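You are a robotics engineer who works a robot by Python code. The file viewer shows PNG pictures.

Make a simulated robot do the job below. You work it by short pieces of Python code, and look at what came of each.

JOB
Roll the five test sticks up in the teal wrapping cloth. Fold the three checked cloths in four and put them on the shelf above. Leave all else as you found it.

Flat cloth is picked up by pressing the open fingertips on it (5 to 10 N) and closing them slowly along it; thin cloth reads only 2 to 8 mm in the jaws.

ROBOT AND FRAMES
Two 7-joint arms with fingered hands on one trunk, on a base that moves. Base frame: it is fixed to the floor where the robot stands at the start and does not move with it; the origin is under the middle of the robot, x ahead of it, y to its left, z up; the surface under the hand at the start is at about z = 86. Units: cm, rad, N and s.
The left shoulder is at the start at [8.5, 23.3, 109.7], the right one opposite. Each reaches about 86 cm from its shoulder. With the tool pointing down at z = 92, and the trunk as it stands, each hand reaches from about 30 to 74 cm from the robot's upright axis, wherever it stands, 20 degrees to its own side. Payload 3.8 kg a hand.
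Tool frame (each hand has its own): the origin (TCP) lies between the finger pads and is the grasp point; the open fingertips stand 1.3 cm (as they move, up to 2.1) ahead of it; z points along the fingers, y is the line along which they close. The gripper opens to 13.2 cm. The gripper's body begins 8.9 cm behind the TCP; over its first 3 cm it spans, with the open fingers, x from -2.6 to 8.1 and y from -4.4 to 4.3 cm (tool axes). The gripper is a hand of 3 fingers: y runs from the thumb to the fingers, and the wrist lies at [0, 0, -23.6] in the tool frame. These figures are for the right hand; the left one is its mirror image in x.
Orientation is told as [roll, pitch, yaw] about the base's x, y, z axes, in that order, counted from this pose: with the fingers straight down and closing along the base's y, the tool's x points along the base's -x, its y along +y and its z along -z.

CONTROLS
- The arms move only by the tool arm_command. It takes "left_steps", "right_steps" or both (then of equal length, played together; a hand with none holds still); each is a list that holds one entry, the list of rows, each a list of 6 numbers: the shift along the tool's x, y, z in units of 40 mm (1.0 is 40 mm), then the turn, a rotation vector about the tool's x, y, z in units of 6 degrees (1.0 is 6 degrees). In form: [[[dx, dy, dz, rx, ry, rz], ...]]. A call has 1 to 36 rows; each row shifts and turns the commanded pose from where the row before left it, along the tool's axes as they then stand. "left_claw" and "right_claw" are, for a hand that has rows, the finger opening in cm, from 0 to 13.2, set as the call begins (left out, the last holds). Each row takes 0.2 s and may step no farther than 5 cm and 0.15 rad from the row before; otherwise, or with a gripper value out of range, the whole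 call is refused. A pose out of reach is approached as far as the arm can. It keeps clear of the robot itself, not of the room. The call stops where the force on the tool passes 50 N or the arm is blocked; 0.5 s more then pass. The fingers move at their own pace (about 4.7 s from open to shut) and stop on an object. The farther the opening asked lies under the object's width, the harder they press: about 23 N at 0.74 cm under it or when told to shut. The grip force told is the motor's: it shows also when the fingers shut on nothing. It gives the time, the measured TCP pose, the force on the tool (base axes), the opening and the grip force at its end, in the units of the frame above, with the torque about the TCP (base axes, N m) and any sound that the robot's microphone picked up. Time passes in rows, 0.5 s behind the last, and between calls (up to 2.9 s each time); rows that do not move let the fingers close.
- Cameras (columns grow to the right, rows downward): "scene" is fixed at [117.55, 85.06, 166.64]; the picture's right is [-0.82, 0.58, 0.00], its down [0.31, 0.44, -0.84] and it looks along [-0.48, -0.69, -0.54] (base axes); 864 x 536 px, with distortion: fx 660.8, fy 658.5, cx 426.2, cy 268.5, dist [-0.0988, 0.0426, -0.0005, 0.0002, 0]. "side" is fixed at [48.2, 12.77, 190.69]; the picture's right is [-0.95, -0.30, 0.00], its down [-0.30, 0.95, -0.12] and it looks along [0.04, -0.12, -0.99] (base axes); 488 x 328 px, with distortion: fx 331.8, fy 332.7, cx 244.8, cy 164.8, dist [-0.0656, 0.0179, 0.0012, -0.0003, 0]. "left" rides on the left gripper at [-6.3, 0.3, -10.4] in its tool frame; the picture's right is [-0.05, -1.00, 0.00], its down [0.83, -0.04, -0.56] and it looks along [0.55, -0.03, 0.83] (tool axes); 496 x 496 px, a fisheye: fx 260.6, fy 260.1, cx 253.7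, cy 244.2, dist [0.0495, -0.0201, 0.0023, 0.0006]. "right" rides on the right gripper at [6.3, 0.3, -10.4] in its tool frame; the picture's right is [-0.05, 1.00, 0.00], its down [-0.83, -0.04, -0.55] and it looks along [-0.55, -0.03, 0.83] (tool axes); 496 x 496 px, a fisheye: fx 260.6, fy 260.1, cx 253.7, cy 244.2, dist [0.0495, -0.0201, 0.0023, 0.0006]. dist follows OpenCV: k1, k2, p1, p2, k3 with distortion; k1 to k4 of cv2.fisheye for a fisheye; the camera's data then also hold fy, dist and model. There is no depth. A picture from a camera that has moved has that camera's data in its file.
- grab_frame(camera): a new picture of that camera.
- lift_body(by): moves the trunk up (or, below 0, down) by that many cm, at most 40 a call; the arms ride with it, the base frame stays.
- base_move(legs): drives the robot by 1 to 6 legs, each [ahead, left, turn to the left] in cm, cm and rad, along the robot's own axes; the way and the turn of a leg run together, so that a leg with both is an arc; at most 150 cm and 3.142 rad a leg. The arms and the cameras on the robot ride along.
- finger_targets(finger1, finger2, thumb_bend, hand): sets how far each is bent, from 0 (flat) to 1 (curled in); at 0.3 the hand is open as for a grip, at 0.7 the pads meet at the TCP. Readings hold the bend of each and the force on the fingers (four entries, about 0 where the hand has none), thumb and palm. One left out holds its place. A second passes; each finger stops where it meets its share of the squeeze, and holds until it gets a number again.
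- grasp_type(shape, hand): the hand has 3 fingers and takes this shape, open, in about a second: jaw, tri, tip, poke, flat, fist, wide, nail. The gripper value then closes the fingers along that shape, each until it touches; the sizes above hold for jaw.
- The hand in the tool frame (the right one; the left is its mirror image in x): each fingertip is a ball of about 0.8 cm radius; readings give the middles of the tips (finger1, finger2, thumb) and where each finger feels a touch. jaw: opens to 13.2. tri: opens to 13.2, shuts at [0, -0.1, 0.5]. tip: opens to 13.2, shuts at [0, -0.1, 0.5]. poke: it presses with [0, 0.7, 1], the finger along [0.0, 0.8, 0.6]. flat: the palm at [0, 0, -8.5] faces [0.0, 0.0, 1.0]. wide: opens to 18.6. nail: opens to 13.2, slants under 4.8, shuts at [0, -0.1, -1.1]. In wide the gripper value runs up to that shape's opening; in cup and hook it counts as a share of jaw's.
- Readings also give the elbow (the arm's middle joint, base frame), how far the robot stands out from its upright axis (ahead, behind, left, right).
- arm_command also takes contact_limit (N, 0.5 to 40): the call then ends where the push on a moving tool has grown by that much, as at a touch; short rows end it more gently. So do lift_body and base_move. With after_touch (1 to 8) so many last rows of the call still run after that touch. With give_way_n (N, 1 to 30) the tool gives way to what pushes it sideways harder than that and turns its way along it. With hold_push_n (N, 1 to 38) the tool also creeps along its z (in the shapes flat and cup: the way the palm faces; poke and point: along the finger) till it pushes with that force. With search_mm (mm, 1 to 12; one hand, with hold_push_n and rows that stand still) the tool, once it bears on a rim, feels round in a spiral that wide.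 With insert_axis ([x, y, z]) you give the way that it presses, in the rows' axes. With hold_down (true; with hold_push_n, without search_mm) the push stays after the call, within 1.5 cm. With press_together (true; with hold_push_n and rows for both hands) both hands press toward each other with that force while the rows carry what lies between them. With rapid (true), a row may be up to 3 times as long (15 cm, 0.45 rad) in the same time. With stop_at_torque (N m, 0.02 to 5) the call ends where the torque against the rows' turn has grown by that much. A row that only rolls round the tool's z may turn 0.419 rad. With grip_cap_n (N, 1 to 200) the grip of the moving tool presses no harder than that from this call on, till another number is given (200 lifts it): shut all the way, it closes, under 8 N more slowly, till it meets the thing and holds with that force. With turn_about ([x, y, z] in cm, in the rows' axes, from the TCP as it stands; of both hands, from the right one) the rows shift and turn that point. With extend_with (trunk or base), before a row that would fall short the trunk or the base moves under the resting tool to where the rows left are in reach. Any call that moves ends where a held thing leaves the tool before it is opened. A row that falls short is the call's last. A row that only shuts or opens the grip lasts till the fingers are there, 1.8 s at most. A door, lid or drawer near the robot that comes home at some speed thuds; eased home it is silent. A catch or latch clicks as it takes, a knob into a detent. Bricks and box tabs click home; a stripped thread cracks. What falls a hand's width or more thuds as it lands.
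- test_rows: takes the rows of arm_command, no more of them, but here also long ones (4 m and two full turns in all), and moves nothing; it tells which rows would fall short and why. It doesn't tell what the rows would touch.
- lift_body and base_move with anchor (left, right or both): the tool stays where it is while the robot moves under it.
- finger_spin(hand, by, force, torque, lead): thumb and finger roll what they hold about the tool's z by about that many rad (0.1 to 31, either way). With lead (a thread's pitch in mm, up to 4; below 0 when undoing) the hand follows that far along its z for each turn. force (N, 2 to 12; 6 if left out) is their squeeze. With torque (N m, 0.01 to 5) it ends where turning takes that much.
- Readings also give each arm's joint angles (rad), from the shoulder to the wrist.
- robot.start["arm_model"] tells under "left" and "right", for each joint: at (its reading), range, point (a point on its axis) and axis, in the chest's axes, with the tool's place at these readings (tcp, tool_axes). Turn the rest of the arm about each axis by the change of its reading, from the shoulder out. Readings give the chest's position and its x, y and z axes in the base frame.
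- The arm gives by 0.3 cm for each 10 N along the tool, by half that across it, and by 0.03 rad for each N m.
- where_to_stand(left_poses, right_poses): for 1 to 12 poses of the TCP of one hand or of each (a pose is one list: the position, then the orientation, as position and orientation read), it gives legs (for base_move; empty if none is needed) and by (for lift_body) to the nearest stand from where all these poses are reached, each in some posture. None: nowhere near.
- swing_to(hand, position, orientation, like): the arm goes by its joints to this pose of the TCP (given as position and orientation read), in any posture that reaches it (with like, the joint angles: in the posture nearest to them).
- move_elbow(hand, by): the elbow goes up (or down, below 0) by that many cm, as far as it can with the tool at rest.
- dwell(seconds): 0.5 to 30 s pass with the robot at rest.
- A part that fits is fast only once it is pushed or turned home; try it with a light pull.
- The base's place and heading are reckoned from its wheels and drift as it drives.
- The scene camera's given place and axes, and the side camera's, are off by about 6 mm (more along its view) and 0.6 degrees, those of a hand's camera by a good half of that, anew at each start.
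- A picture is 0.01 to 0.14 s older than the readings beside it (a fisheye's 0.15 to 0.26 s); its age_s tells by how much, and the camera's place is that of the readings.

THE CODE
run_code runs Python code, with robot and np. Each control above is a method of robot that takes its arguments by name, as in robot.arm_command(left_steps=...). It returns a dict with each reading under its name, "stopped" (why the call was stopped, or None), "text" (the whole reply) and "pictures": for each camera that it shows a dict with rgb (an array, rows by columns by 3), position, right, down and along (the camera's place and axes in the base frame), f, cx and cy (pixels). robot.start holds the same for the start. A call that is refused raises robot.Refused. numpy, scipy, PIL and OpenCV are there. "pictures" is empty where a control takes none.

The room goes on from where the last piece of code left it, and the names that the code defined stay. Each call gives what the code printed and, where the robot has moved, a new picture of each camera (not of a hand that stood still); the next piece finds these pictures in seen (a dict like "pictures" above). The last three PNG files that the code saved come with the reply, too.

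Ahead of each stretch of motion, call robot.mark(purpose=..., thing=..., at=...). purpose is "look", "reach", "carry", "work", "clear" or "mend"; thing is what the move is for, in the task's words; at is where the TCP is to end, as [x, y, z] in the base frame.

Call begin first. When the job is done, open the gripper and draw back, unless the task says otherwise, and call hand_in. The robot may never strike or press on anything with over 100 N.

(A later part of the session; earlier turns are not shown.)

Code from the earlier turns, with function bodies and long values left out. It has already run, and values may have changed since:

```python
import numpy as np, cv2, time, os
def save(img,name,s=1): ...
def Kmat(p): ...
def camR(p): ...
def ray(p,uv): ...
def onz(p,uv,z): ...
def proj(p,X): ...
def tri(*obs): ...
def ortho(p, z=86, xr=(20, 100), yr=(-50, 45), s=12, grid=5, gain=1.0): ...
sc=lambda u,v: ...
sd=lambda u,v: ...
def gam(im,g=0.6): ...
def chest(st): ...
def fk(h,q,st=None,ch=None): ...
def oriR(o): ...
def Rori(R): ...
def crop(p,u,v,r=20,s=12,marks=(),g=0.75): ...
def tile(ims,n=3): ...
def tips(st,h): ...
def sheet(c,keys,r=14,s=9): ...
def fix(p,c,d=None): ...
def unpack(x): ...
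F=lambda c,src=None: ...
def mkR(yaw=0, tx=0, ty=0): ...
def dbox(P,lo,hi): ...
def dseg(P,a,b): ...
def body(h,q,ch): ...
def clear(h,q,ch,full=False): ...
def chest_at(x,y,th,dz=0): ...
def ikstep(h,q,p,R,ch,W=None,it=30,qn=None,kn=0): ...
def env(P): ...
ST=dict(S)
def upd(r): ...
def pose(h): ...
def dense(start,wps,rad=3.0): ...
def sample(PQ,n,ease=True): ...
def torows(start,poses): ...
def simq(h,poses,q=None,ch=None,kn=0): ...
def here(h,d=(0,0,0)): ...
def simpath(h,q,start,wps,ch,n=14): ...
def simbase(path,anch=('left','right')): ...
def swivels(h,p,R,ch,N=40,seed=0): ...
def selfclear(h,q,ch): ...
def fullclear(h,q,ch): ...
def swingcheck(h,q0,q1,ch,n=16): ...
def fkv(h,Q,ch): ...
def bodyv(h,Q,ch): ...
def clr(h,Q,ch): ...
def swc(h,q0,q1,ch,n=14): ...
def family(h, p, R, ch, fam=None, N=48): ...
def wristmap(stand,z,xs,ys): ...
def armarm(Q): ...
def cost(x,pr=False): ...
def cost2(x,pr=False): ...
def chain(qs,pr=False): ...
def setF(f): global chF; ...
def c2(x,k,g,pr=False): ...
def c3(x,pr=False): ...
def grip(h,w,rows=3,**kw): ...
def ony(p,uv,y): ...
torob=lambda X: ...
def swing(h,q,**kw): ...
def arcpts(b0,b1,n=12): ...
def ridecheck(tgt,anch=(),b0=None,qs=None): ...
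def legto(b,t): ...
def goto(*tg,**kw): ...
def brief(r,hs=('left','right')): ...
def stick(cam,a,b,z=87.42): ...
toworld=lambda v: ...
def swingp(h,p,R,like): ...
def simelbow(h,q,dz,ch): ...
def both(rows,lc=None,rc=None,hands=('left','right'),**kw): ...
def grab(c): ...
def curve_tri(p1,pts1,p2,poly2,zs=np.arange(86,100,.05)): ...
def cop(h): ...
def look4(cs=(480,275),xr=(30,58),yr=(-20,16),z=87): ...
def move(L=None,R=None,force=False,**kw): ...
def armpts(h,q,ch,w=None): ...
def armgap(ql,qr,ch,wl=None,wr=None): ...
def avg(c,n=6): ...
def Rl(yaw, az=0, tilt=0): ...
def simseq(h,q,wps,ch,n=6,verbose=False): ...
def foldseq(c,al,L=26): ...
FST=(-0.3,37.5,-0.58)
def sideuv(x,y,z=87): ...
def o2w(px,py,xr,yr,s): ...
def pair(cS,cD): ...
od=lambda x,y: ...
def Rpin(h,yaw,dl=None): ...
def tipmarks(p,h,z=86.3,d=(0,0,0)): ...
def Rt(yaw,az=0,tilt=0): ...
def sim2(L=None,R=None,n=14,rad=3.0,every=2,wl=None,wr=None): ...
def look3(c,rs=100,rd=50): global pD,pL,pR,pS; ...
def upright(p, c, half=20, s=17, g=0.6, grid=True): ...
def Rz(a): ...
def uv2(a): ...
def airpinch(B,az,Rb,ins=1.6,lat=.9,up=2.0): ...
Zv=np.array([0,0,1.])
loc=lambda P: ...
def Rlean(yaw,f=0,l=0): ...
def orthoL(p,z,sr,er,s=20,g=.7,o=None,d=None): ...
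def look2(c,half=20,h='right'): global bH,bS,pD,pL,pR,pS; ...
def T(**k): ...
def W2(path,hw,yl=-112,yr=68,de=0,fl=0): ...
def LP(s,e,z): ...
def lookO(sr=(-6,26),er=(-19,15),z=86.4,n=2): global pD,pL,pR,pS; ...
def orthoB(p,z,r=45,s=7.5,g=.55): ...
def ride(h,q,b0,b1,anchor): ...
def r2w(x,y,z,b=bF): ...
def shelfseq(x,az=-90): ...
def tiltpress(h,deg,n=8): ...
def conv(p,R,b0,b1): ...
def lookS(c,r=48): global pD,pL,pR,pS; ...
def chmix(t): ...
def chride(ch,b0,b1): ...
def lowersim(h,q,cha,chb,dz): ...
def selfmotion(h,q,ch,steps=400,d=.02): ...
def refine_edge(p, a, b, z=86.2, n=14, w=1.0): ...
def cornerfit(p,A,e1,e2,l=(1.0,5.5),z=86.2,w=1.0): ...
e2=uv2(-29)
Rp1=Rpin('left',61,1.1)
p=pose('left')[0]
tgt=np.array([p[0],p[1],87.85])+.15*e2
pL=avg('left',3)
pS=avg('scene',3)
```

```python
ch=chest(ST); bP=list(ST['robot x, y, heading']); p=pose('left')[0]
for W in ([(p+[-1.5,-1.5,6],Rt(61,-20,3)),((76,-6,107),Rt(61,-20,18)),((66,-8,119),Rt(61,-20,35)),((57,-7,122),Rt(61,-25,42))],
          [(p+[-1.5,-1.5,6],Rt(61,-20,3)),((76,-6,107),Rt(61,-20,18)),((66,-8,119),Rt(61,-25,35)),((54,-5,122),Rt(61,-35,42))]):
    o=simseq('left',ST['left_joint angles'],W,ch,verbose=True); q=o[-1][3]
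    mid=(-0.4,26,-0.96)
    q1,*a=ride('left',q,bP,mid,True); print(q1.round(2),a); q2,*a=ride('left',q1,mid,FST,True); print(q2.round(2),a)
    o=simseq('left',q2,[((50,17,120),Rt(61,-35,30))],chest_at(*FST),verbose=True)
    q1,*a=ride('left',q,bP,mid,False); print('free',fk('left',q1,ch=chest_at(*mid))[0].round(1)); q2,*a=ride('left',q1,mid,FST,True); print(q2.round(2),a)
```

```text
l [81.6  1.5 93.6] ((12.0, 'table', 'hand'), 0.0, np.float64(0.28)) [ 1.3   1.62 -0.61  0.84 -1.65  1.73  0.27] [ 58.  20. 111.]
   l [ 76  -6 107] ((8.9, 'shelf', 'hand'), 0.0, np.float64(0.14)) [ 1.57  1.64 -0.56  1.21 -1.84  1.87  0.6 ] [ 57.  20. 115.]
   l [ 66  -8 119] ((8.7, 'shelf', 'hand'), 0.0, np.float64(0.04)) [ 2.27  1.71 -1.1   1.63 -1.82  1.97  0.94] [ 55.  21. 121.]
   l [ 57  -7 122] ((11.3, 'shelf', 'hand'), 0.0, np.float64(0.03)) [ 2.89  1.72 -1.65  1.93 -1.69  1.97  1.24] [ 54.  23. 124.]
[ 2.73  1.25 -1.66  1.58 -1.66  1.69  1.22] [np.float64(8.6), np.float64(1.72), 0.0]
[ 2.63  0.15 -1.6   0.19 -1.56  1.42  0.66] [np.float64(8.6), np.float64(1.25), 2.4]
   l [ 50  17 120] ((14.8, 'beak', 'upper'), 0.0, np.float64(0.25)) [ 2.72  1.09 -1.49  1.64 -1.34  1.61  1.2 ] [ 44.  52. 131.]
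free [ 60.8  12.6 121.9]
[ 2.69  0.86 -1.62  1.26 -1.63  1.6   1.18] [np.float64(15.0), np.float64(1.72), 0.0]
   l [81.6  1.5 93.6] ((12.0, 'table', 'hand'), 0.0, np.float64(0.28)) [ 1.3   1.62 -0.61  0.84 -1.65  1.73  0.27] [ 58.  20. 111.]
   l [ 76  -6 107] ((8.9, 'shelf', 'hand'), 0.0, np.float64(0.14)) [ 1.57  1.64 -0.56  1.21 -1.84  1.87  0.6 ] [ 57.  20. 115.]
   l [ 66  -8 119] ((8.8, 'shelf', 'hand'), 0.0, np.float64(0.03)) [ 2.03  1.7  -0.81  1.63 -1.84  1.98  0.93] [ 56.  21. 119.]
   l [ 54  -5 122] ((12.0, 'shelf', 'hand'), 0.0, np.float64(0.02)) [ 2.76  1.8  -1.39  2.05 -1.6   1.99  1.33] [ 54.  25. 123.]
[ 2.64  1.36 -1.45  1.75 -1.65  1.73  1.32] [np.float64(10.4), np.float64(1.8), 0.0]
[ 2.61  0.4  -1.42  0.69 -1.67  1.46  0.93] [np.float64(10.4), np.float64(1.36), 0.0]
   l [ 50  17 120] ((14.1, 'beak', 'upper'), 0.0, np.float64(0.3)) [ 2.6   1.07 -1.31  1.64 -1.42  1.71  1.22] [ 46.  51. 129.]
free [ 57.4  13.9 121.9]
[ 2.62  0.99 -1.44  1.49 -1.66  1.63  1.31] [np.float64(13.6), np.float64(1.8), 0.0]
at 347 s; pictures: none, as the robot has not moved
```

```python
for end in [((51,36,124),Rt(65,-45,35)),((52,34,124),Rt(65,-40,38))]:
    pe,Re=conv(*end,FST,bP); print(pe.round(1))
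    W=[(p+[-1.5,-1.5,6],Rt(61,-20,3)),((76,-6,107),Rt(58,-25,18)),((65,-8,121),Rt(48,-40,34)),((54,-9,124),Rt(38,-60,35)),(pe,Re)]
    o=simseq('left',ST['left_joint angles'],W,ch,verbose=True); q=o[-1][3]
    print(ride('left',q,bP,FST,False))
    o=simseq('left',q,[((50,17,120),Rt(65,-35,30))],chest_at(*FST),verbose=True)
```

```text
[ 41.4 -10.6 124. ]
   l [81.6  1.5 93.6] ((12.0, 'table', 'hand'), 0.0, np.float64(0.28)) [ 1.3   1.62 -0.61  0.84 -1.65  1.73  0.27] [ 58.  20. 111.]
   l [ 76  -6 107] ((9.2, 'shelf', 'hand'), 0.0, np.float64(0.16)) [ 1.55  1.65 -0.55  1.21 -1.81  1.85  0.54] [ 57.  20. 115.]
   l [ 65  -8 121] ((9.3, 'shelf', 'hand'), 0.0, np.float64(0.02)) [ 1.9   1.69 -0.55  1.58 -1.78  1.99  0.7 ] [ 56.  21. 119.]
   l [ 54  -9 124] ((13.8, 'shelf', 'hand'), 0.0, np.float64(0.02)) [ 2.15  1.68 -0.67  1.75 -1.51  1.98  0.87] [ 55.  20. 121.]
   l [ 41.4 -10.6 124. ] ((14.4, 'shelf', 'hand'), 0.0, np.float64(0.03)) [ 2.22  1.54 -0.62  1.91 -1.31  1.95  1.16] [ 55.  16. 122.]
(array([ 2.224,  1.538, -0.62 ,  1.909, -1.308,  1.947,  1.161]), np.float64(6.2), np.float64(1.54), 0)
   l [ 50  17 120] ((10.8, 'beak', 'upper'), 0.0, np.float64(0.04)) [ 2.34  0.97 -0.91  1.63 -1.62  1.95  1.31] [ 48.  47. 124.]
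[ 41.1 -12.8 124. ]
   l [81.6  1.5 93.6] ((12.0, 'table', 'hand'), 0.0, np.float64(0.28)) [ 1.3   1.62 -0.61  0.84 -1.65  1.73  0.27] [ 58.  20. 111.]
   l [ 76  -6 107] ((9.2, 'shelf', 'hand'), 0.0, np.float64(0.16)) [ 1.55  1.65 -0.55  1.21 -1.81  1.85  0.54] [ 57.  20. 115.]
   l [ 65  -8 121] ((9.3, 'shelf', 'hand'), 0.0, np.float64(0.02)) [ 1.9   1.69 -0.55  1.58 -1.78  1.99  0.7 ] [ 56.  21. 119.]
   l [ 54  -9 124] ((13.8, 'shelf', 'hand'), 0.0, np.float64(0.02)) [ 2.15  1.68 -0.67  1.75 -1.51  1.98  0.87] [ 55.  20. 121.]
   l [ 41.1 -12.8 124. ] ((12.9, 'shelf', 'hand'), 0.0, np.float64(0.03)) [ 2.23  1.48 -0.65  1.93 -1.41  1.94  1.17] [ 54.  15. 122.]
(array([ 2.233,  1.484, -0.645,  1.929, -1.411,  1.939,  1.172]), np.float64(5.8), np.float64(1.48), 0)
   l [ 50  17 120] ((10.8, 'beak', 'upper'), 0.0, np.float64(0.04)) [ 2.34  0.97 -0.9   1.63 -1.62  1.96  1.31] [ 48.  47. 124.]
at 347 s; pictures: none, as the robot has not moved
```

```python
pe,Re=conv((52,36,124),Rt(65,-42,36),FST,bP)
robot.mark(purpose='carry',thing='purple checked cloth',at=[float(v) for v in pe.round(1)])
move(L=[(p+[-1.5,-1.5,6],Rt(61,-20,3)),((76.5,-5.5,106),Rt(58,-25,17))],n=10)
W=[((65,-8,121),Rt(48,-40,34)),((54,-9,124),Rt(38,-60,35)),(pe,Re)]
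for dz in (3,4,5):
    q=simelbow('left',ST['left_joint angles'],dz,ch); print(dz,q.round(2)); o=simseq('left',q,W,ch,verbose=True)
```

```text
t 348.9 stopped: None
  left [ 76.51  -5.66 105.52] [-16.5  -2.   58.2] F [-0.4, -0.3, -0.3] w 0.0 gf 22.8 elb [ 57.  20. 114.] q [ 1.52  1.66 -0.55  1.2  -1.78  1.83  0.53] (9.5, 'shelf', 'hand')
3 [ 1.86  1.74 -1.05  1.21 -1.63  1.71  0.55]
   l [ 65  -8 121] ((9.4, 'shelf', 'hand'), 0.0, np.float64(0.1)) [ 2.13  1.75 -0.86  1.59 -1.71  1.91  0.72] [ 56.  22. 120.]
   l [ 54  -9 124] ((13.8, 'shelf', 'hand'), 0.0, np.float64(0.05)) [ 2.22  1.7  -0.76  1.75 -1.49  1.96  0.87] [ 55.  21. 121.]
   l [ 42.2 -11.2 124. ] ((14.0, 'shelf', 'hand'), 0.0, np.float64(0.06)) [ 2.28  1.56 -0.71  1.91 -1.33  1.91  1.13] [ 55.  17. 122.]
4 [ 2.05  1.75 -1.3   1.22 -1.58  1.67  0.55]
   l [ 65  -8 121] ((9.4, 'shelf', 'hand'), 0.0, np.float64(0.14)) [ 2.32  1.77 -1.09  1.6  -1.68  1.87  0.72] [ 55.  23. 121.]
   l [ 54  -9 124] ((13.8, 'shelf', 'hand'), 0.0, np.float64(0.11)) [ 2.41  1.73 -1.    1.76 -1.46  1.9   0.86] [ 55.  22. 122.]
   l [ 42.2 -11.2 124. ] ((14.0, 'shelf', 'hand'), 0.0, np.float64(0.12)) [ 2.46  1.62 -0.95  1.92 -1.29  1.83  1.1 ] [ 54.  19. 124.]
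5 [ 2.25  1.76 -1.54  1.22 -1.54  1.63  0.55]
   l [ 65  -8 121] ((9.4, 'shelf', 'hand'), 0.0, np.float64(0.18)) [ 2.53  1.79 -1.33  1.61 -1.65  1.83  0.73] [ 55.  24. 122.]
   l [ 54  -9 124] ((13.8, 'shelf', 'hand'), 0.0, np.float64(0.15)) [ 2.62  1.75 -1.24  1.77 -1.44  1.86  0.86] [ 54.  23. 123.]
   l [ 42.2 -11.2 124. ] ((14.0, 'shelf', 'hand'), 0.0, np.float64(0.17)) [ 2.65  1.65 -1.19  1.93 -1.26  1.76  1.08] [ 54.  21. 125.]
at 349 s; pictures: scene, left, side
```

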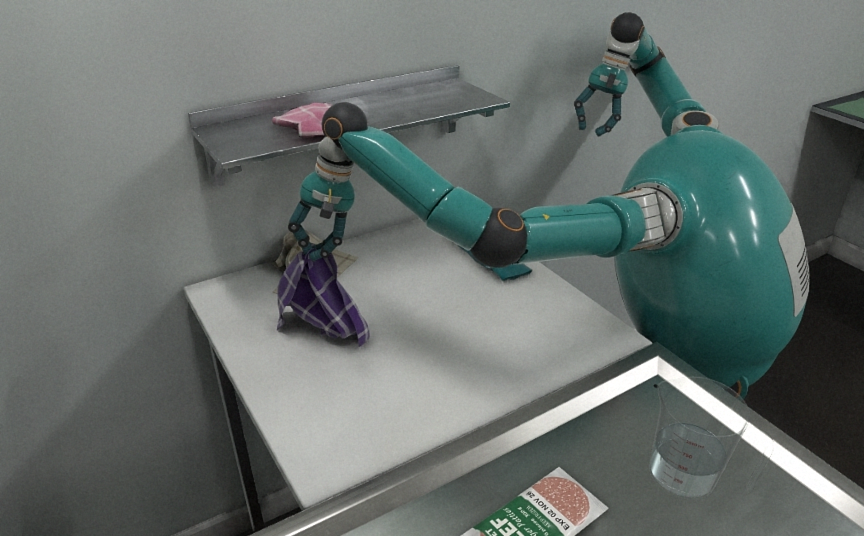

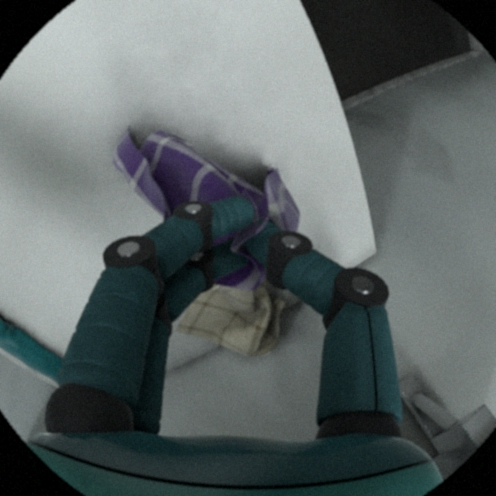

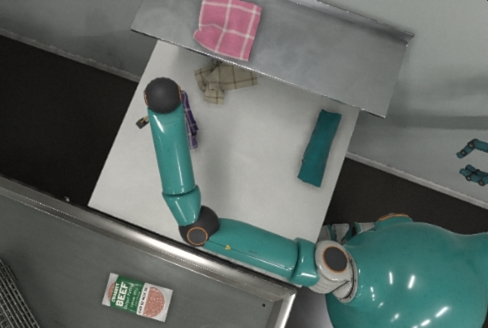

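```python
r=upd(robot.move_elbow(hand='left',by=4.5)); brief(r,('left',))
o=simseq('left',ST['left_joint angles'],W,chest(ST),verbose=True)
assert min(x[2] for x in o)>.06 and o[-1][3][1]<1.75
move(L=W,n=15,hold=2)
pL=avg('left',2); pR=avg('right',2); pS=avg('scene',2); pD=avg('side',2)
```

```text
t 352.8 stopped: None
  left [ 76.52  -5.65 105.47] [-16.7  -2.3  58.3] F [-0.7, -0.4, -0.1] w 0.0 gf 22.8 elb [ 56.  22. 119.] q [ 2.12  1.76 -1.38  1.23 -1.58  1.65  0.55] (9.6, 'shelf', 'hand')
   l [ 65  -8 121] ((9.5, 'shelf', 'hand'), 0.0, np.float64(0.15)) [ 2.4   1.78 -1.17  1.6  -1.67  1.86  0.72] [ 55.  23. 121.]
   l [ 54  -9 124] ((13.8, 'shelf', 'hand'), 0.0, np.float64(0.12)) [ 2.49  1.74 -1.08  1.77 -1.45  1.89  0.86] [ 55.  23. 122.]
   l [ 42.2 -11.2 124. ] ((14.0, 'shelf', 'hand'), 0.0, np.float64(0.13)) [ 2.53  1.63 -1.03  1.92 -1.28  1.81  1.1 ] [ 54.  20. 124.]
t 356.5 stopped: None
  left [ 42.23 -11.05 124.09] [-34.5  10.1  27. ] F [-1.0, -0.6, 0.0] w 0.0 gf 22.7 elb [ 54.  20. 124.] q [ 2.52  1.63 -1.03  1.92 -1.27  1.8   1.09] (14.2, 'shelf', 'hand')
at 357 s; pictures: scene, left, side
```

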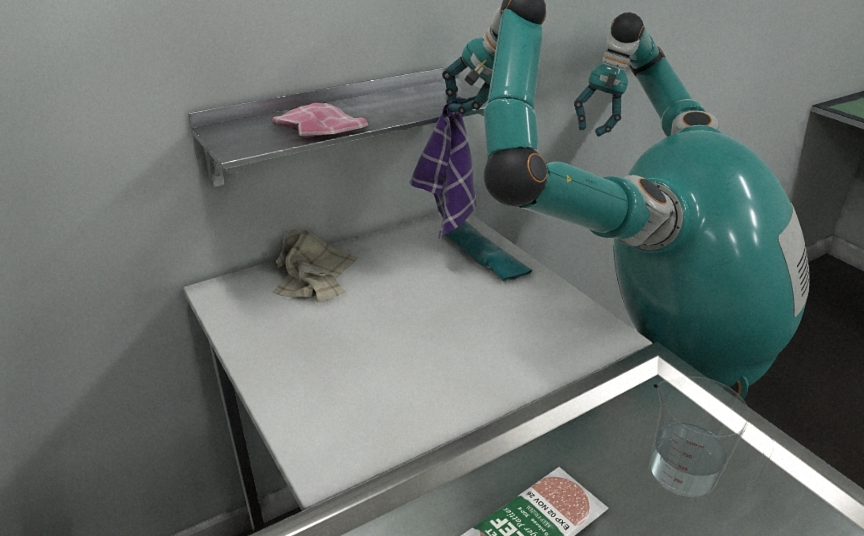

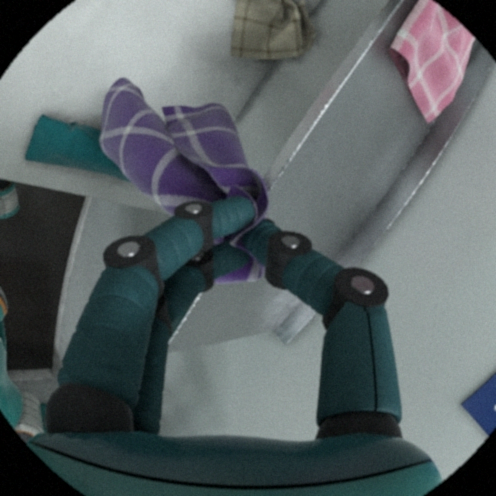

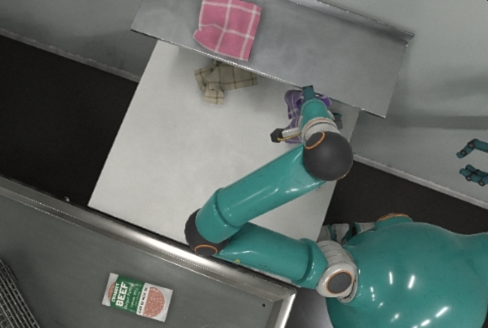

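```python
pL=avg('left',8); pR=avg('right',3); pS=avg('scene',4); pD=avg('side',2)
p=pose('left')[0]
for z in (88,90,92,94,96): print(z,proj(pS,np.array([[p[0],p[1],z]]))[0].round())
iS,bS=upright(pS,(p[0],p[1],107),20,17)
save(tile([crop(pL,432,62,r=68,s=5,g=.9),iS,crop(pL,200,170,r=113,s=3,g=.6),crop(pR,*proj(pR,np.array([[p[0],p[1],107]]))[0],r=113,s=3,g=.6)],2),'a.png')
mid=(-0.5,27,-0.94)
ridecheck(mid); ridecheck(FST,b0=mid);
```

```text
88 [450. 264.]
90 [450. 256.]
92 [450. 248.]
94 [450. 240.]
96 [451. 232.]
  left [ 6.3  6.8  7.6  8.5  9.5 10.7 12.  13.3 14.7 16.1 16.6 15.8 15.1] [ 47.5   7.4 124.1] [ 2.52  1.63 -1.03  1.92 -1.27  1.8   1.09]
  right [2.1 2.1 2.1 2.2 2.2 2.3 2.4 2.5 2.7 2.8 3.  3.2 3.4] [  5.7  -6.6 109. ] [ 2.    1.37 -0.53  2.33 -0.91  1.74  1.24]
  left [15.1 14.2 13.4 12.7 12.1 11.7 11.4 11.3 11.3 11.5 11.9 12.4 13.1] [ 51.6  36.  124.1] [ 2.52  1.63 -1.03  1.92 -1.27  1.8   1.09]
  right [ 3.4  3.8  4.2  4.6  5.1  5.7  6.2  6.9  7.6  8.3  9.1  9.9 10.8] [ 17.3   8.2 109. ] [ 2.    1.37 -0.53  2.33 -0.91  1.74  1.24]
at 360 s; pictures: a.png
```

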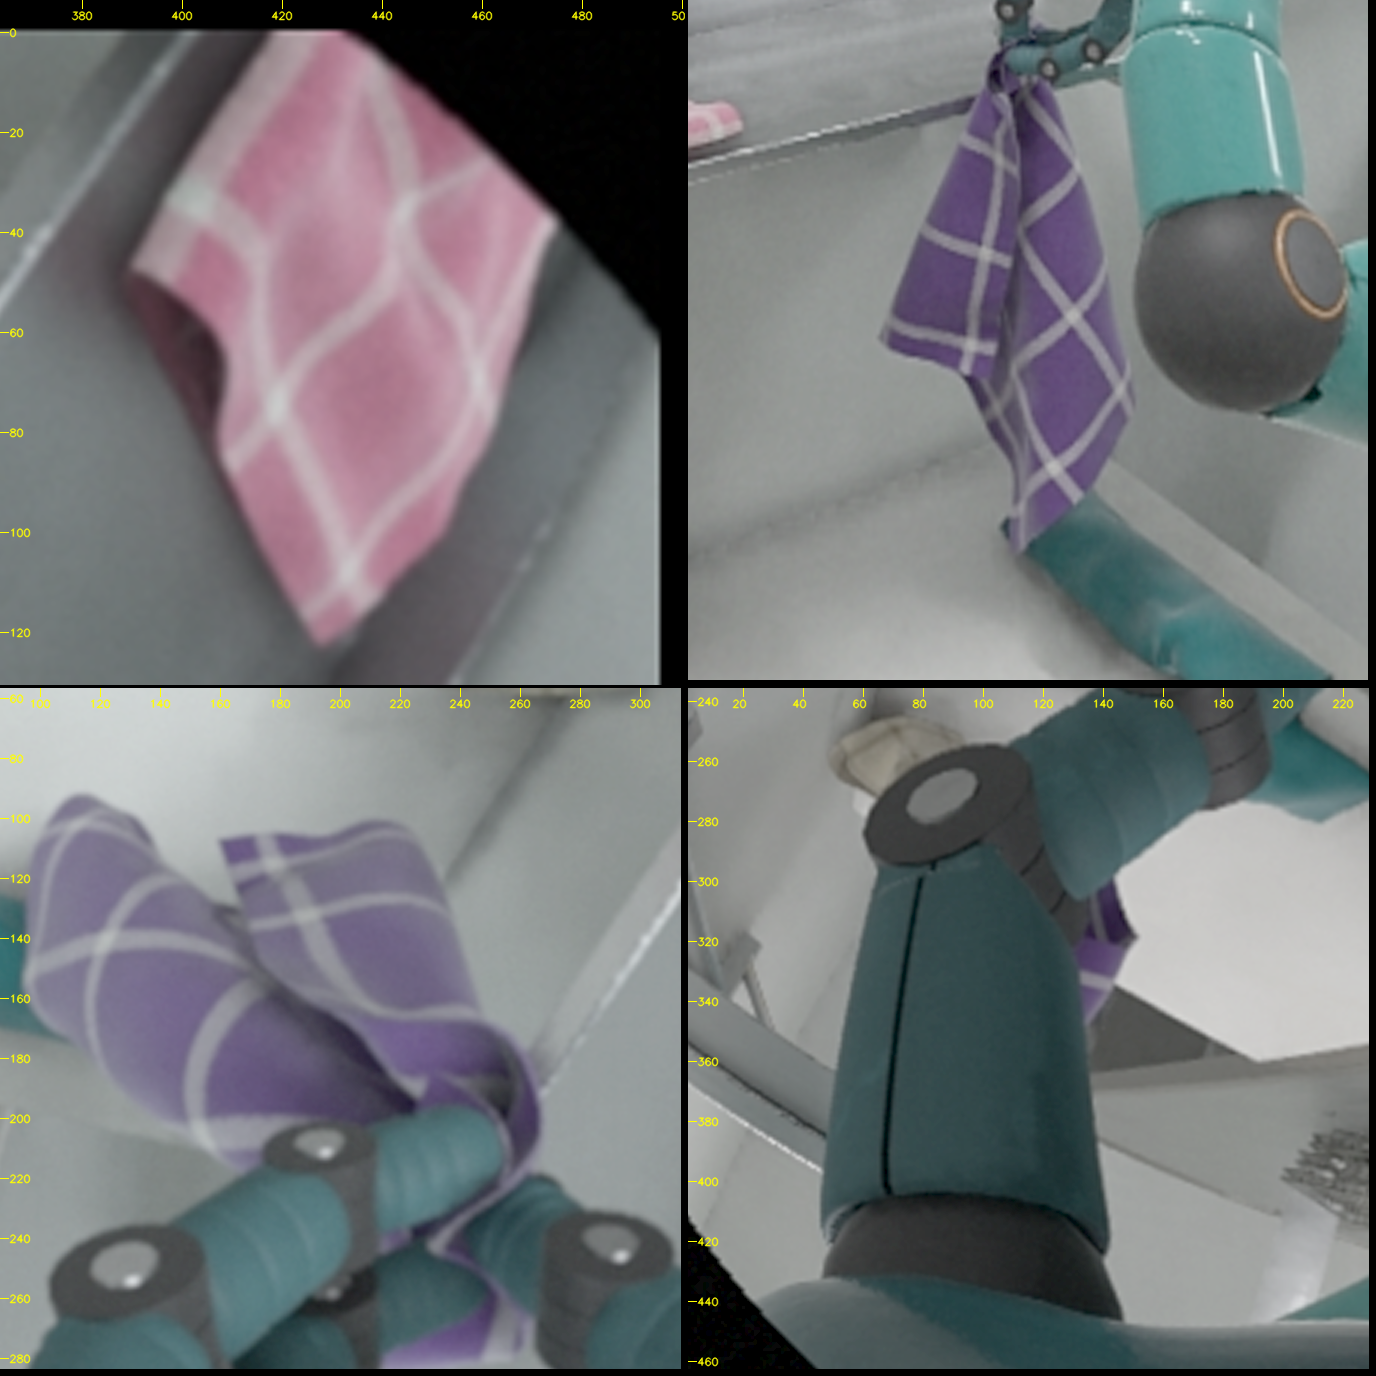

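```python
robot.mark(purpose='carry',thing='purple checked cloth',at=[51.6,36,124.1])
goto(mid,FST)
bF2=list(ST['robot x, y, heading'])
p=pose('left')[0]
look2((p[0],p[1],108),18)
```

```text
base [-0.35  37.33  -0.584] chest [3.26, 35.08, 108.18]
t 362.8 stopped: None
  left [ 51.86  35.58 124.11] [-34.7  10.   61.5] F [-0.7, -0.7, 0.2] w 0.0 gf 23.1 elb [ 44.  68. 124.] q [ 2.52  1.63 -1.03  1.92 -1.28  1.81  1.1 ] (12.9, 'beak', 'upper')
  right [ 17.47   7.88 109.06] [-12.5  -9.8  80.4] F [0.2, -0.2, 0.0] w 2.4 gf 0.0 elb [ -2. -18. 118.] q [ 2.    1.37 -0.53  2.33 -0.91  1.74  1.24] (10.6, 'wall', 'upper')
at 363 s; pictures: scene, right, left, side, a.png
```

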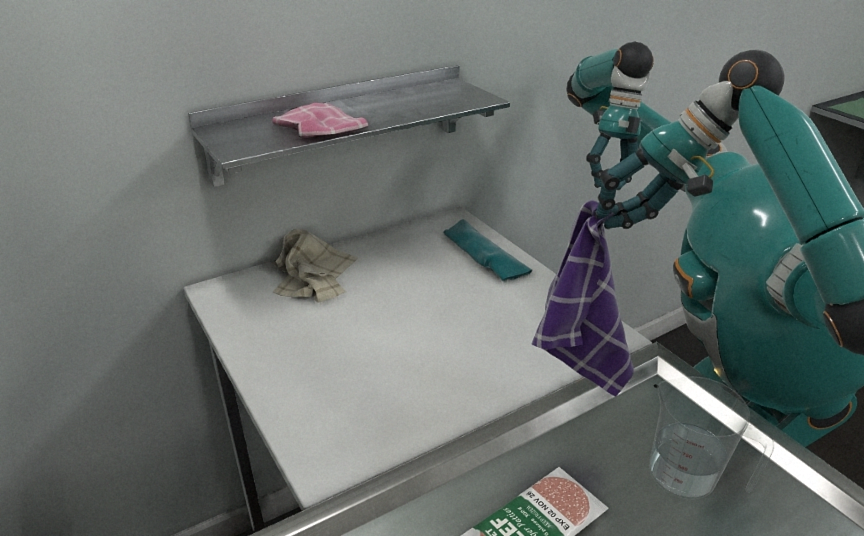

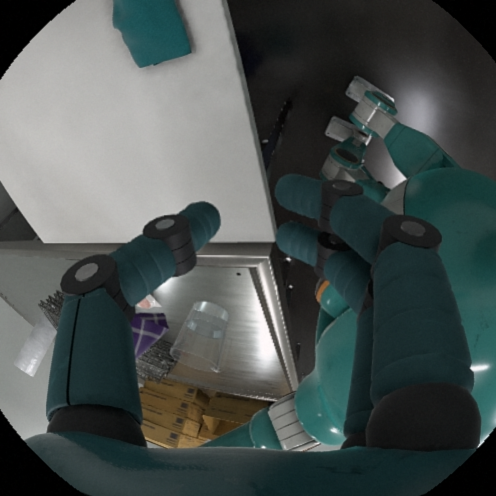

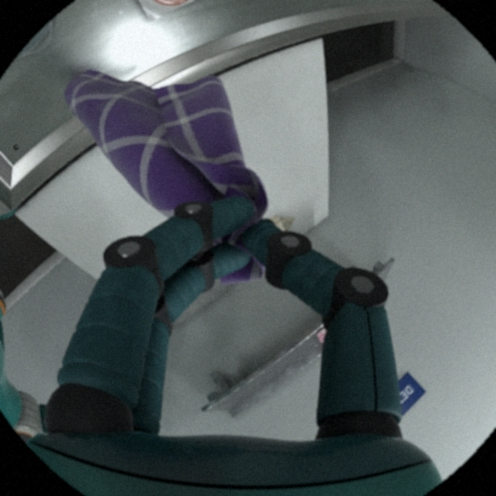

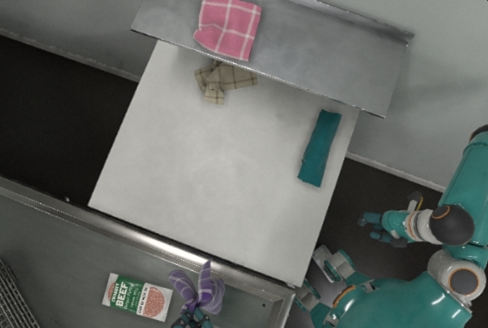

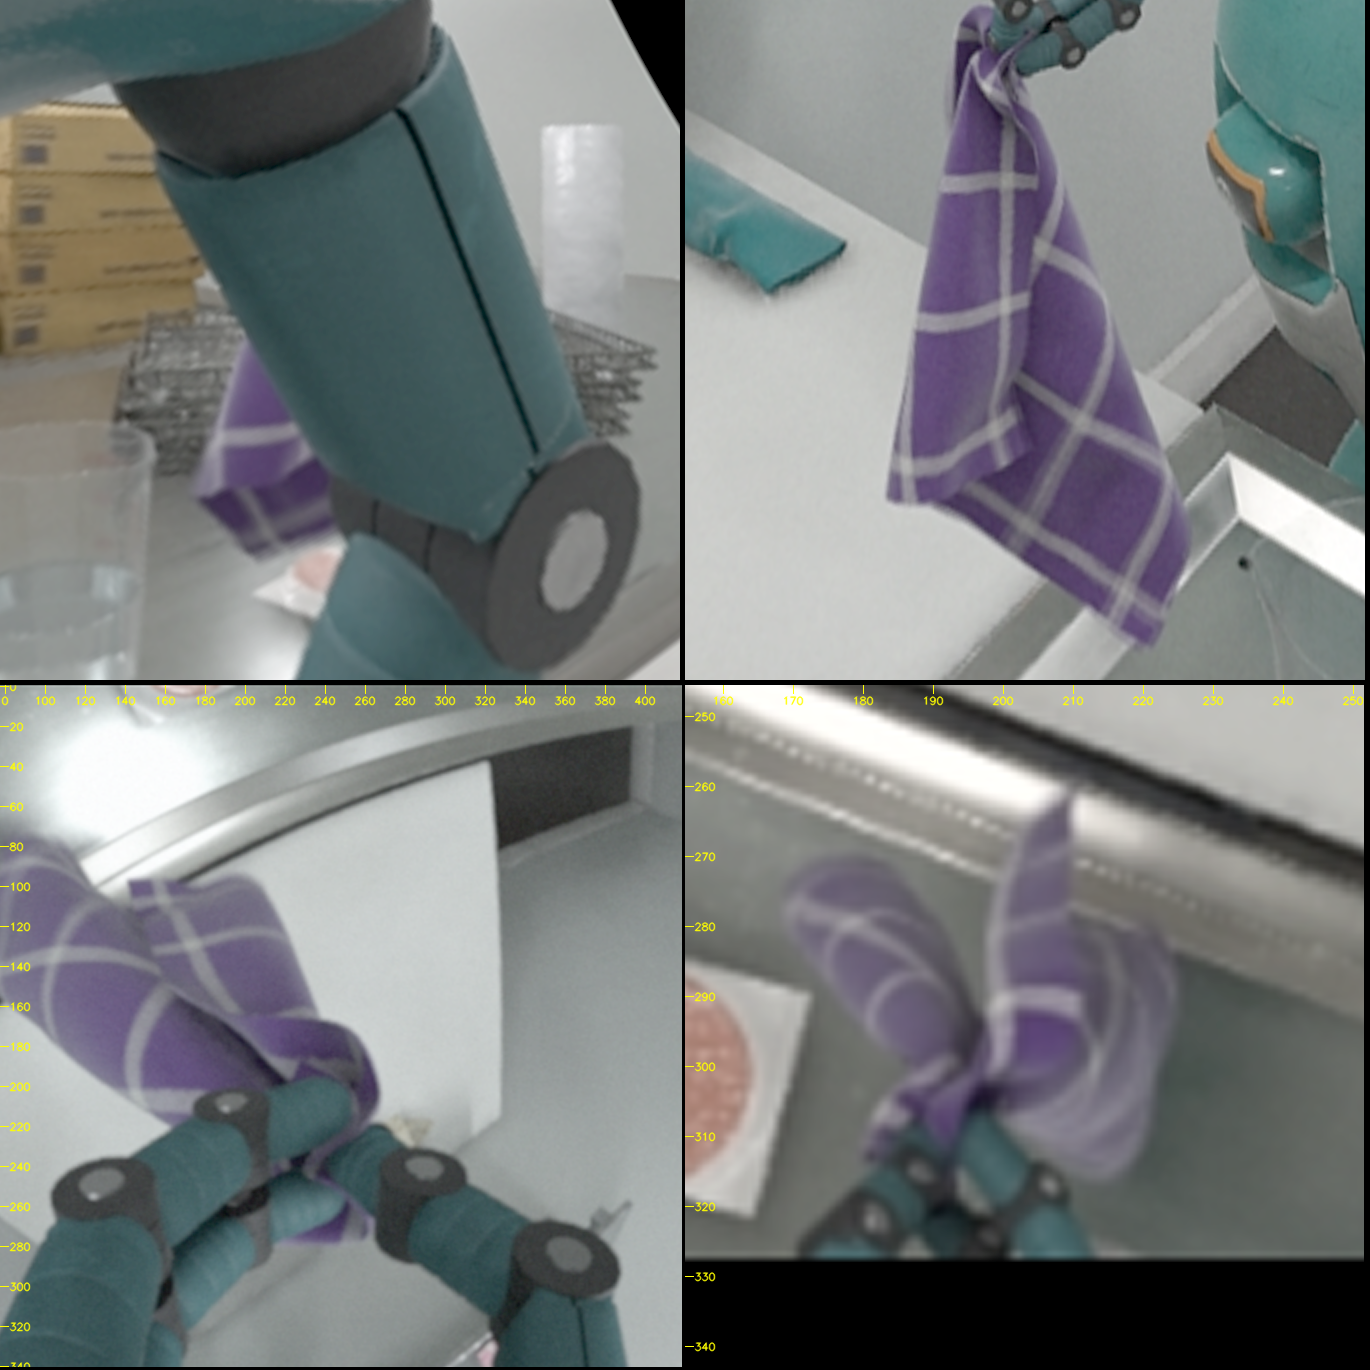

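```python
pL=avg('left',6); pD=avg('side',6); pS=avg('scene',4)
save(tile([crop(pL,245,262,r=30,s=11,g=.6),crop(pD,203,285,r=33,s=10,g=.7),crop(pS,590,230,r=40,s=8,g=.6)],3),'a.png')
for uv in [(222,279),(262,277)]: print(T(L=uv,D=(209.5,260)))
print(pose('left')[0], T(L=(142,97),S=(581,342)))
```

```text
(array([ 50.79,  25.53, 119.14]), [1.39, 1.39])
(array([ 52.19,  25.09, 121.08]), [0.12, 0.12])
[ 51.86  35.58 124.11] (array([ 53.77,  36.9 , 103.31]), [0.59, 0.59])
at 366 s; pictures: none, as the robot has not moved
```

```python
save(tile([crop(pL,245,250,r=42,s=8,g=.6),crop(pD,203,285,r=33,s=10,g=.7),crop(pS,590,230,r=42,s=8,g=.6),crop(pS,585,310,r=85,s=4,g=.6)],2),'a.png')
```

```text
at 366 s; pictures: a.png
```

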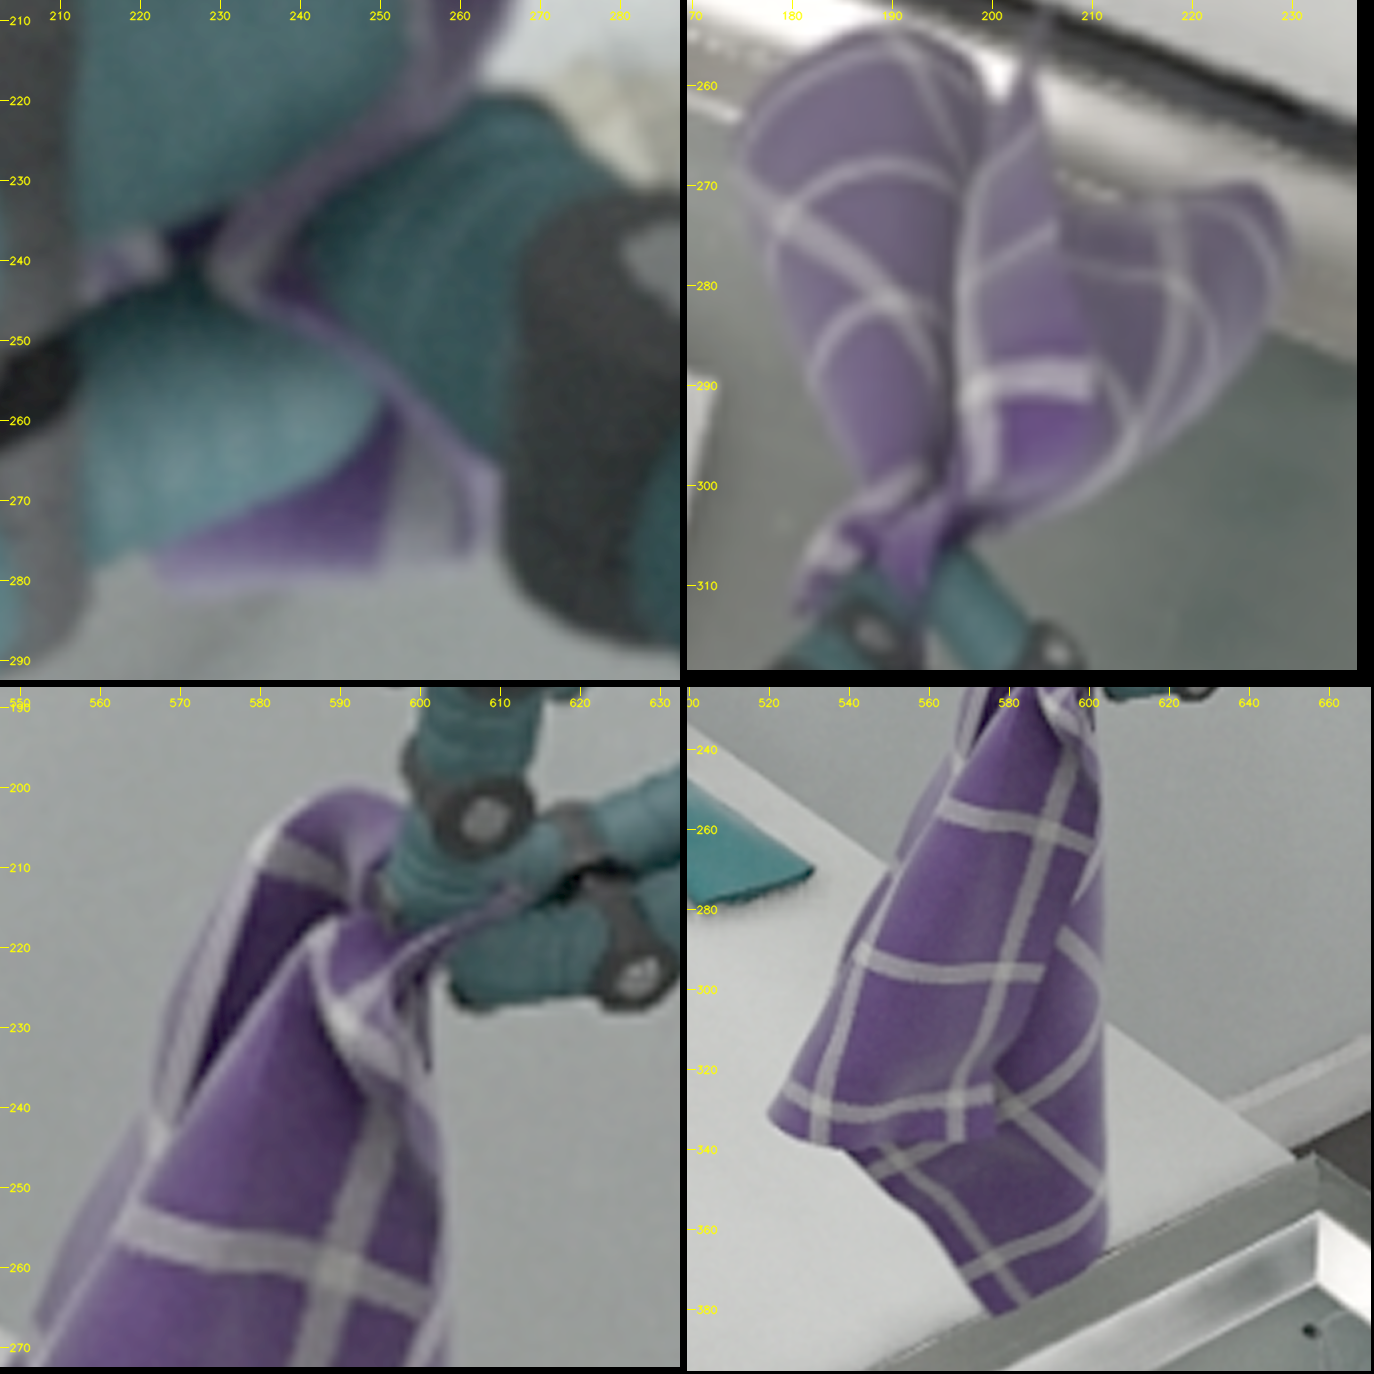

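```python
pD=avg('side',4); pS=avg('scene',3); pL=avg('left',3)
p,RL=pose('left')
for z in (100,102,104,106): 
    B=onz(pD,(204.8,252),z); print(B.round(1),(B-p).round(1),np.linalg.norm(B-p).round(1))
ch=chest(ST)
HL=np.array([50,21,121.]); Bq=HL+[0,-7,-21]
for az,tl,de in [(60,65,0),(60,65,6),(45,65,0),(75,65,0),(75,65,6)]:
    q=simelbow('right',ST['right_joint angles'],de,ch) if de else ST['right_joint angles']
    Rb=Rt(az,az,tl); G=Bq+[0,0,2]
    print(az,tl,de)
    o=simseq('right',q,[((30,4,104),Rt((az+80)/2,az-15,40)),(G-9*Rb[:,2],Rb),(G,Rb),(LP(-6,-11,113),Rlean(60,10,0))],ch,verbose=True)
o=simseq('left',ST['left_joint angles'],[(HL,Rt(65,-40,33)),(LP(-6,11,111),Rlean(68,20,0)),(LP(19,11,94),Rlean(68,10,0)),(LP(-3,11,88),Rlean(68,5,0))],ch,verbose=True)
save(tile([crop(pD,203,275,r=33,s=10,g=.7),crop(pS,575,300,r=85,s=4,g=.6)],2),'a.png')
```

```text
[ 55.2  27.2 100. ] [  3.3  -8.4 -24.1] 25.8
[ 55.   26.9 102. ] [  3.2  -8.7 -22.1] 24.0
[ 54.9  26.5 104. ] [  3.   -9.  -20.1] 22.3
[ 54.7  26.2 106. ] [  2.8  -9.4 -18.1] 20.6
60 65 0
   r [ 30   4 104] ((6.7, 'shelf', 'fore'), 0.0, np.float64(0.21)) [ 1.51  1.39 -0.5   2.14 -1.15  1.28  0.95] [ -5. -19. 110.]
   r [ 45.9   6.9 105.8] ((0.6, 'shelf', 'fore'), 0.0, np.float64(0.48)) [ 1.57  0.91 -0.59  1.54 -1.04  1.18  0.82] [  8. -16. 103.]
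   r [ 50.  14. 102.] ((4.3, 'brk', 'fore'), 0.0, np.float64(0.87)) [ 1.6   0.76 -0.7   1.54 -1.18  1.04  0.87] [ 13. -13. 101.]
   r [ 35.3   4.5 113. ] ((2.9, 'shelf', 'fore'), 0.0, np.float64(0.07)) [ 2.31  0.95 -1.    1.65 -1.29  1.93  1.26] [ 11. -11. 123.]
60 65 6
   r [ 30   4 104] ((6.7, 'shelf', 'fore'), 0.0, np.float64(0.18)) [ 2.12  1.61 -1.28  2.17 -0.94  0.98  0.76] [ -8. -18. 119.]
   r [ 45.9   6.9 105.8] ((-0.5, 'shelf', 'fore'), 0.0, np.float64(0.46)) [ 1.92  1.14 -1.21  1.56 -0.53  0.91  0.51] [  6. -17. 113.]
   r [ 50.  14. 102.] ((1.6, 'shelf', 'fore'), 0.0, np.float64(0.95)) [ 1.93  0.96 -1.28  1.55 -0.61  0.74  0.56] [ 11. -15. 111.]
   r [ 35.3   4.5 113. ] ((2.2, 'shelf', 'fore'), 0.0, np.float64(0.22)) [ 2.75  1.04 -1.66  1.66 -1.    1.57  1.09] [  6.  -8. 131.]
45 65 0
   r [ 30   4 104] ((8.9, 'wall', 'upper'), 0.0, np.float64(0.19)) [ 1.55  1.45 -0.52  2.27 -1.31  1.22  1.18] [ -6. -19. 111.]
   r [ 44.2   8.2 105.8] ((4.0, 'shelf', 'fore'), 0.0, np.float64(0.3)) [ 1.5   1.05 -0.59  1.89 -1.31  0.91  1.25] [  4. -18. 103.]
   r [ 50.  14. 102.] ((6.3, 'shelf', 'fore'), 0.0, np.float64(0.65)) [ 1.58  0.85 -0.75  1.79 -1.51  0.83  1.33] [ 10. -14. 102.]
   r [ 35.3   4.5 113. ] ((4.0, 'shelf', 'fore'), 0.0, np.float64(0.06)) [ 2.29  0.94 -0.98  1.65 -1.3   1.95  1.27] [ 12. -11. 122.]
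75 65 0
   r [ 30   4 104] ((3.2, 'shelf', 'fore'), 0.0, np.float64(0.23)) [ 1.53  1.3  -0.51  2.   -1.04  1.41  0.77] [ -2. -19. 109.]
   r [ 47.9   6.1 105.8] ((-1.0, 'shelf', 'fore'), 0.0, np.float64(0.49)) [ 1.73  0.74 -0.63  1.1  -0.93  1.52  0.48] [ 15. -12. 105.]
   r [ 50.  14. 102.] ((2.3, 'shelf', 'fore'), 0.0, np.float64(0.55)) [ 1.69  0.63 -0.69  1.22 -1.    1.34  0.55] [ 16. -10. 102.]
   r [ 35.3   4.5 113. ] ((2.4, 'shelf', 'fore'), 0.0, np.float64(0.08)) [ 2.31  0.95 -1.01  1.65 -1.29  1.93  1.26] [ 11. -11. 123.]
75 65 6
   r [ 30   4 104] ((3.4, 'shelf', 'fore'), 0.0, np.float64(0.2)) [ 2.08  1.53 -1.27  2.02 -0.78  1.12  0.53] [ -6. -18. 118.]
   r [ 47.9   6.1 105.8] ((-2.2, 'shelf', 'fore'), 0.0, np.float64(0.62)) [ 1.97  0.91 -1.22  1.11 -0.44  1.33  0.25] [ 13. -13. 112.]
   r [ 50.  14. 102.] ((1.6, 'brk', 'fore'), 0.0, np.float64(0.75)) [ 1.95  0.81 -1.26  1.23 -0.48  1.11  0.29] [ 15. -12. 111.]
   r [ 35.3   4.5 113. ] ((1.4, 'shelf', 'fore'), 0.0, np.float64(0.22)) [ 2.75  1.04 -1.66  1.66 -1.    1.57  1.09] [  6.  -8. 131.]
   l [ 50.  21. 121.] ((12.7, 'beak', 'upper'), 0.0, np.float64(0.22)) [ 2.52  1.22 -1.14  1.79 -1.43  1.75  1.32] [ 47.  55. 127.]
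   l [ 43.6  24.9 111. ] ((12.2, 'beak', 'upper'), 0.0, np.float64(0.21)) [ 2.45  1.21 -1.2   2.05 -1.26  1.8   1.62] [ 48.  54. 126.]
   l [66.7 15.6 94. ] ((6.7, 'beak', 'upper'), 0.0, np.float64(0.24)) [ 2.08  0.9  -1.39  1.11 -1.53  1.52  0.87] [ 51.  44. 115.]
   l [46.3 23.8 88. ] ((5.8, 'beak', 'upper'), 0.0, np.float64(0.44)) [ 1.99  1.16 -1.38  2.07 -1.52  1.46  1.55] [ 52.  53. 114.]
at 369 s; pictures: a.png
```

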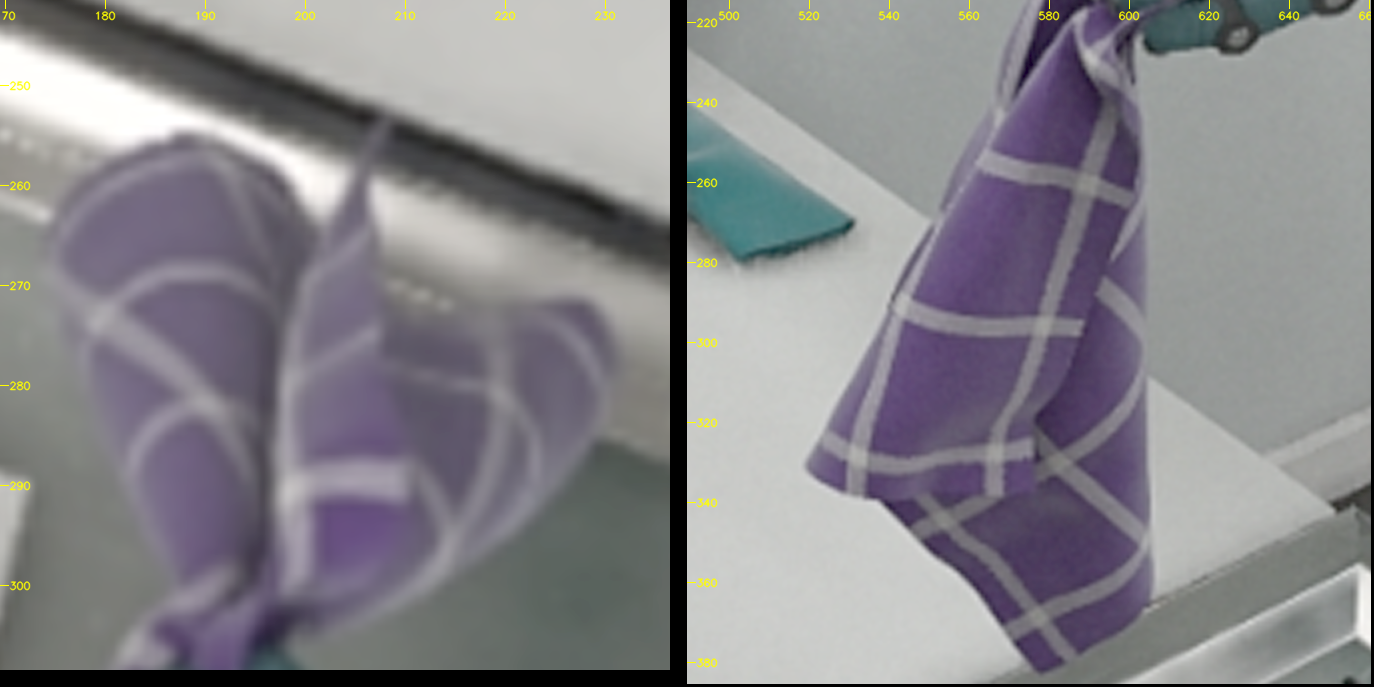

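```python
p,RL=pose('left'); HL=np.array([54,22,121.]); RH=Rz(-50)@RL
Bq=HL+Rz(-50)@np.array([3,-8.8,-21.5]); print(Bq)
az=40; Rb=Rt(az,az,62); G=Bq+1.5*uv2(az)+1.5*Zv
WL=[(HL,RH)]; WR=[((26,6,104),Rt(58,35,42)),(G-10*Rb[:,2],Rb)]
Q=sim2(L=WL,R=WR,n=14,wl=0,wr=2.6)
simseq('right',Q['right'][-1][0],[(G,Rb)],ch,verbose=True);
```

```text
[49.187 14.045 99.5  ]
l [ 52.  34. 124.] q[ 2.49  1.62 -1.03  1.9  -1.26  1.75  0.99] e0.0 (12.7, 'beak', 'upper') self21 | r [ 20.   7. 108.] q[ 1.87  1.44 -0.5   2.35 -0.98  1.61  1.23] e0.0 (9.8, 'wall', 'upper') self10 |  (34.1, 'upper', 'upper')
l [ 52.  32. 123.] q[ 2.45  1.6  -1.03  1.86 -1.23  1.68  0.86] e0.0 (12.3, 'beak', 'upper') self21 | r [ 22.   7. 106.] q[ 1.7   1.52 -0.46  2.36 -1.06  1.41  1.22] e0.0 (9.3, 'wall', 'upper') self11 |  (34.3, 'upper', 'upper')
l [ 53.  30. 123.] q[ 2.41  1.57 -1.03  1.81 -1.2   1.62  0.71] e0.0 (12.0, 'beak', 'upper') self21 | r [ 25.   6. 105.] q[ 1.52  1.59 -0.44  2.38 -1.13  1.18  1.23] e0.0 (9.2, 'wall', 'upper') self12 |  (34.4, 'upper', 'upper')
l [ 53.  28. 122.] q[ 2.37  1.53 -1.03  1.75 -1.16  1.58  0.56] e0.0 (11.6, 'beak', 'upper') self20 | r [ 29.   7. 104.] q[ 1.49  1.5  -0.5   2.32 -1.23  1.07  1.31] e0.0 (8.8, 'wall', 'upper') self14 |  (32.2, 'fing', 'fing')
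l [ 53.  25. 122.] q[ 2.33  1.47 -1.03  1.67 -1.13  1.55  0.41] e0.0 (11.2, 'beak', 'upper') self20 | r [ 35.   8. 105.] q[ 1.53  1.33 -0.58  2.2  -1.33  1.01  1.39] e0.0 (7.9, 'shelf', 'fore') self17 |  (26.3, 'fing', 'fing')
l [ 54.  23. 121.] q[ 2.3   1.41 -1.02  1.59 -1.09  1.55  0.25] e0.0 (10.7, 'beak', 'upper') self20 | r [ 40.   9. 105.] q[ 1.55  1.19 -0.64  2.08 -1.41  0.93  1.46] e0.0 (5.9, 'shelf', 'fore') self20 |  (20.8, 'fing', 'fing')
l [ 54.  22. 121.] q[ 2.29  1.36 -1.02  1.52 -1.07  1.55  0.16] e0.0 (10.5, 'beak', 'upper') self20 | r [ 44.   9. 106.] q[ 1.56  1.1  -0.67  2.   -1.45  0.88  1.49] e0.0 (5.6, 'shelf', 'fore') self19 |  (17.7, 'fing', 'fing')
   r [ 50.3  15.  101. ] ((7.0, 'shelf', 'fore'), 0.0, np.float64(0.55)) [ 1.63  0.86 -0.84  1.85 -1.68  0.81  1.57] [ 11. -14. 103.]
at 369 s; pictures: none, as the robot has not moved
```

```python
robot.mark(purpose='reach',thing='purple checked cloth',at=[float(v) for v in G.round(1)])
WR=[((26,6,104),Rt(58,35,42)),(G-10*Rb[:,2]-1.5*Zv,Rb)]
move(L=WL,R=WR,n=15,rc=2.8,hold=2)
pD=avg('side',2)
```

```text
t 373.0 stopped: None
  left [ 53.95  22.09 120.95] [-34.8   9.8  11.4] F [-0.3, -0.5, -0.2] w 0.0 gf 23.2 elb [ 49.  59. 122.] q [ 2.27  1.36 -1.    1.53 -1.08  1.56  0.16] (10.5, 'beak', 'upper')
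  right [ 43.56   9.41 104.22] [ -0.1 -62.1  40.2] F [-0.4, -0.4, 0.8] w 2.75 gf 0.0 elb [  3. -18. 104.] q [ 1.52  1.09 -0.66  2.01 -1.48  0.86  1.48] (6.4, 'shelf', 'fore')
at 373 s; pictures: scene, right, left, side
```

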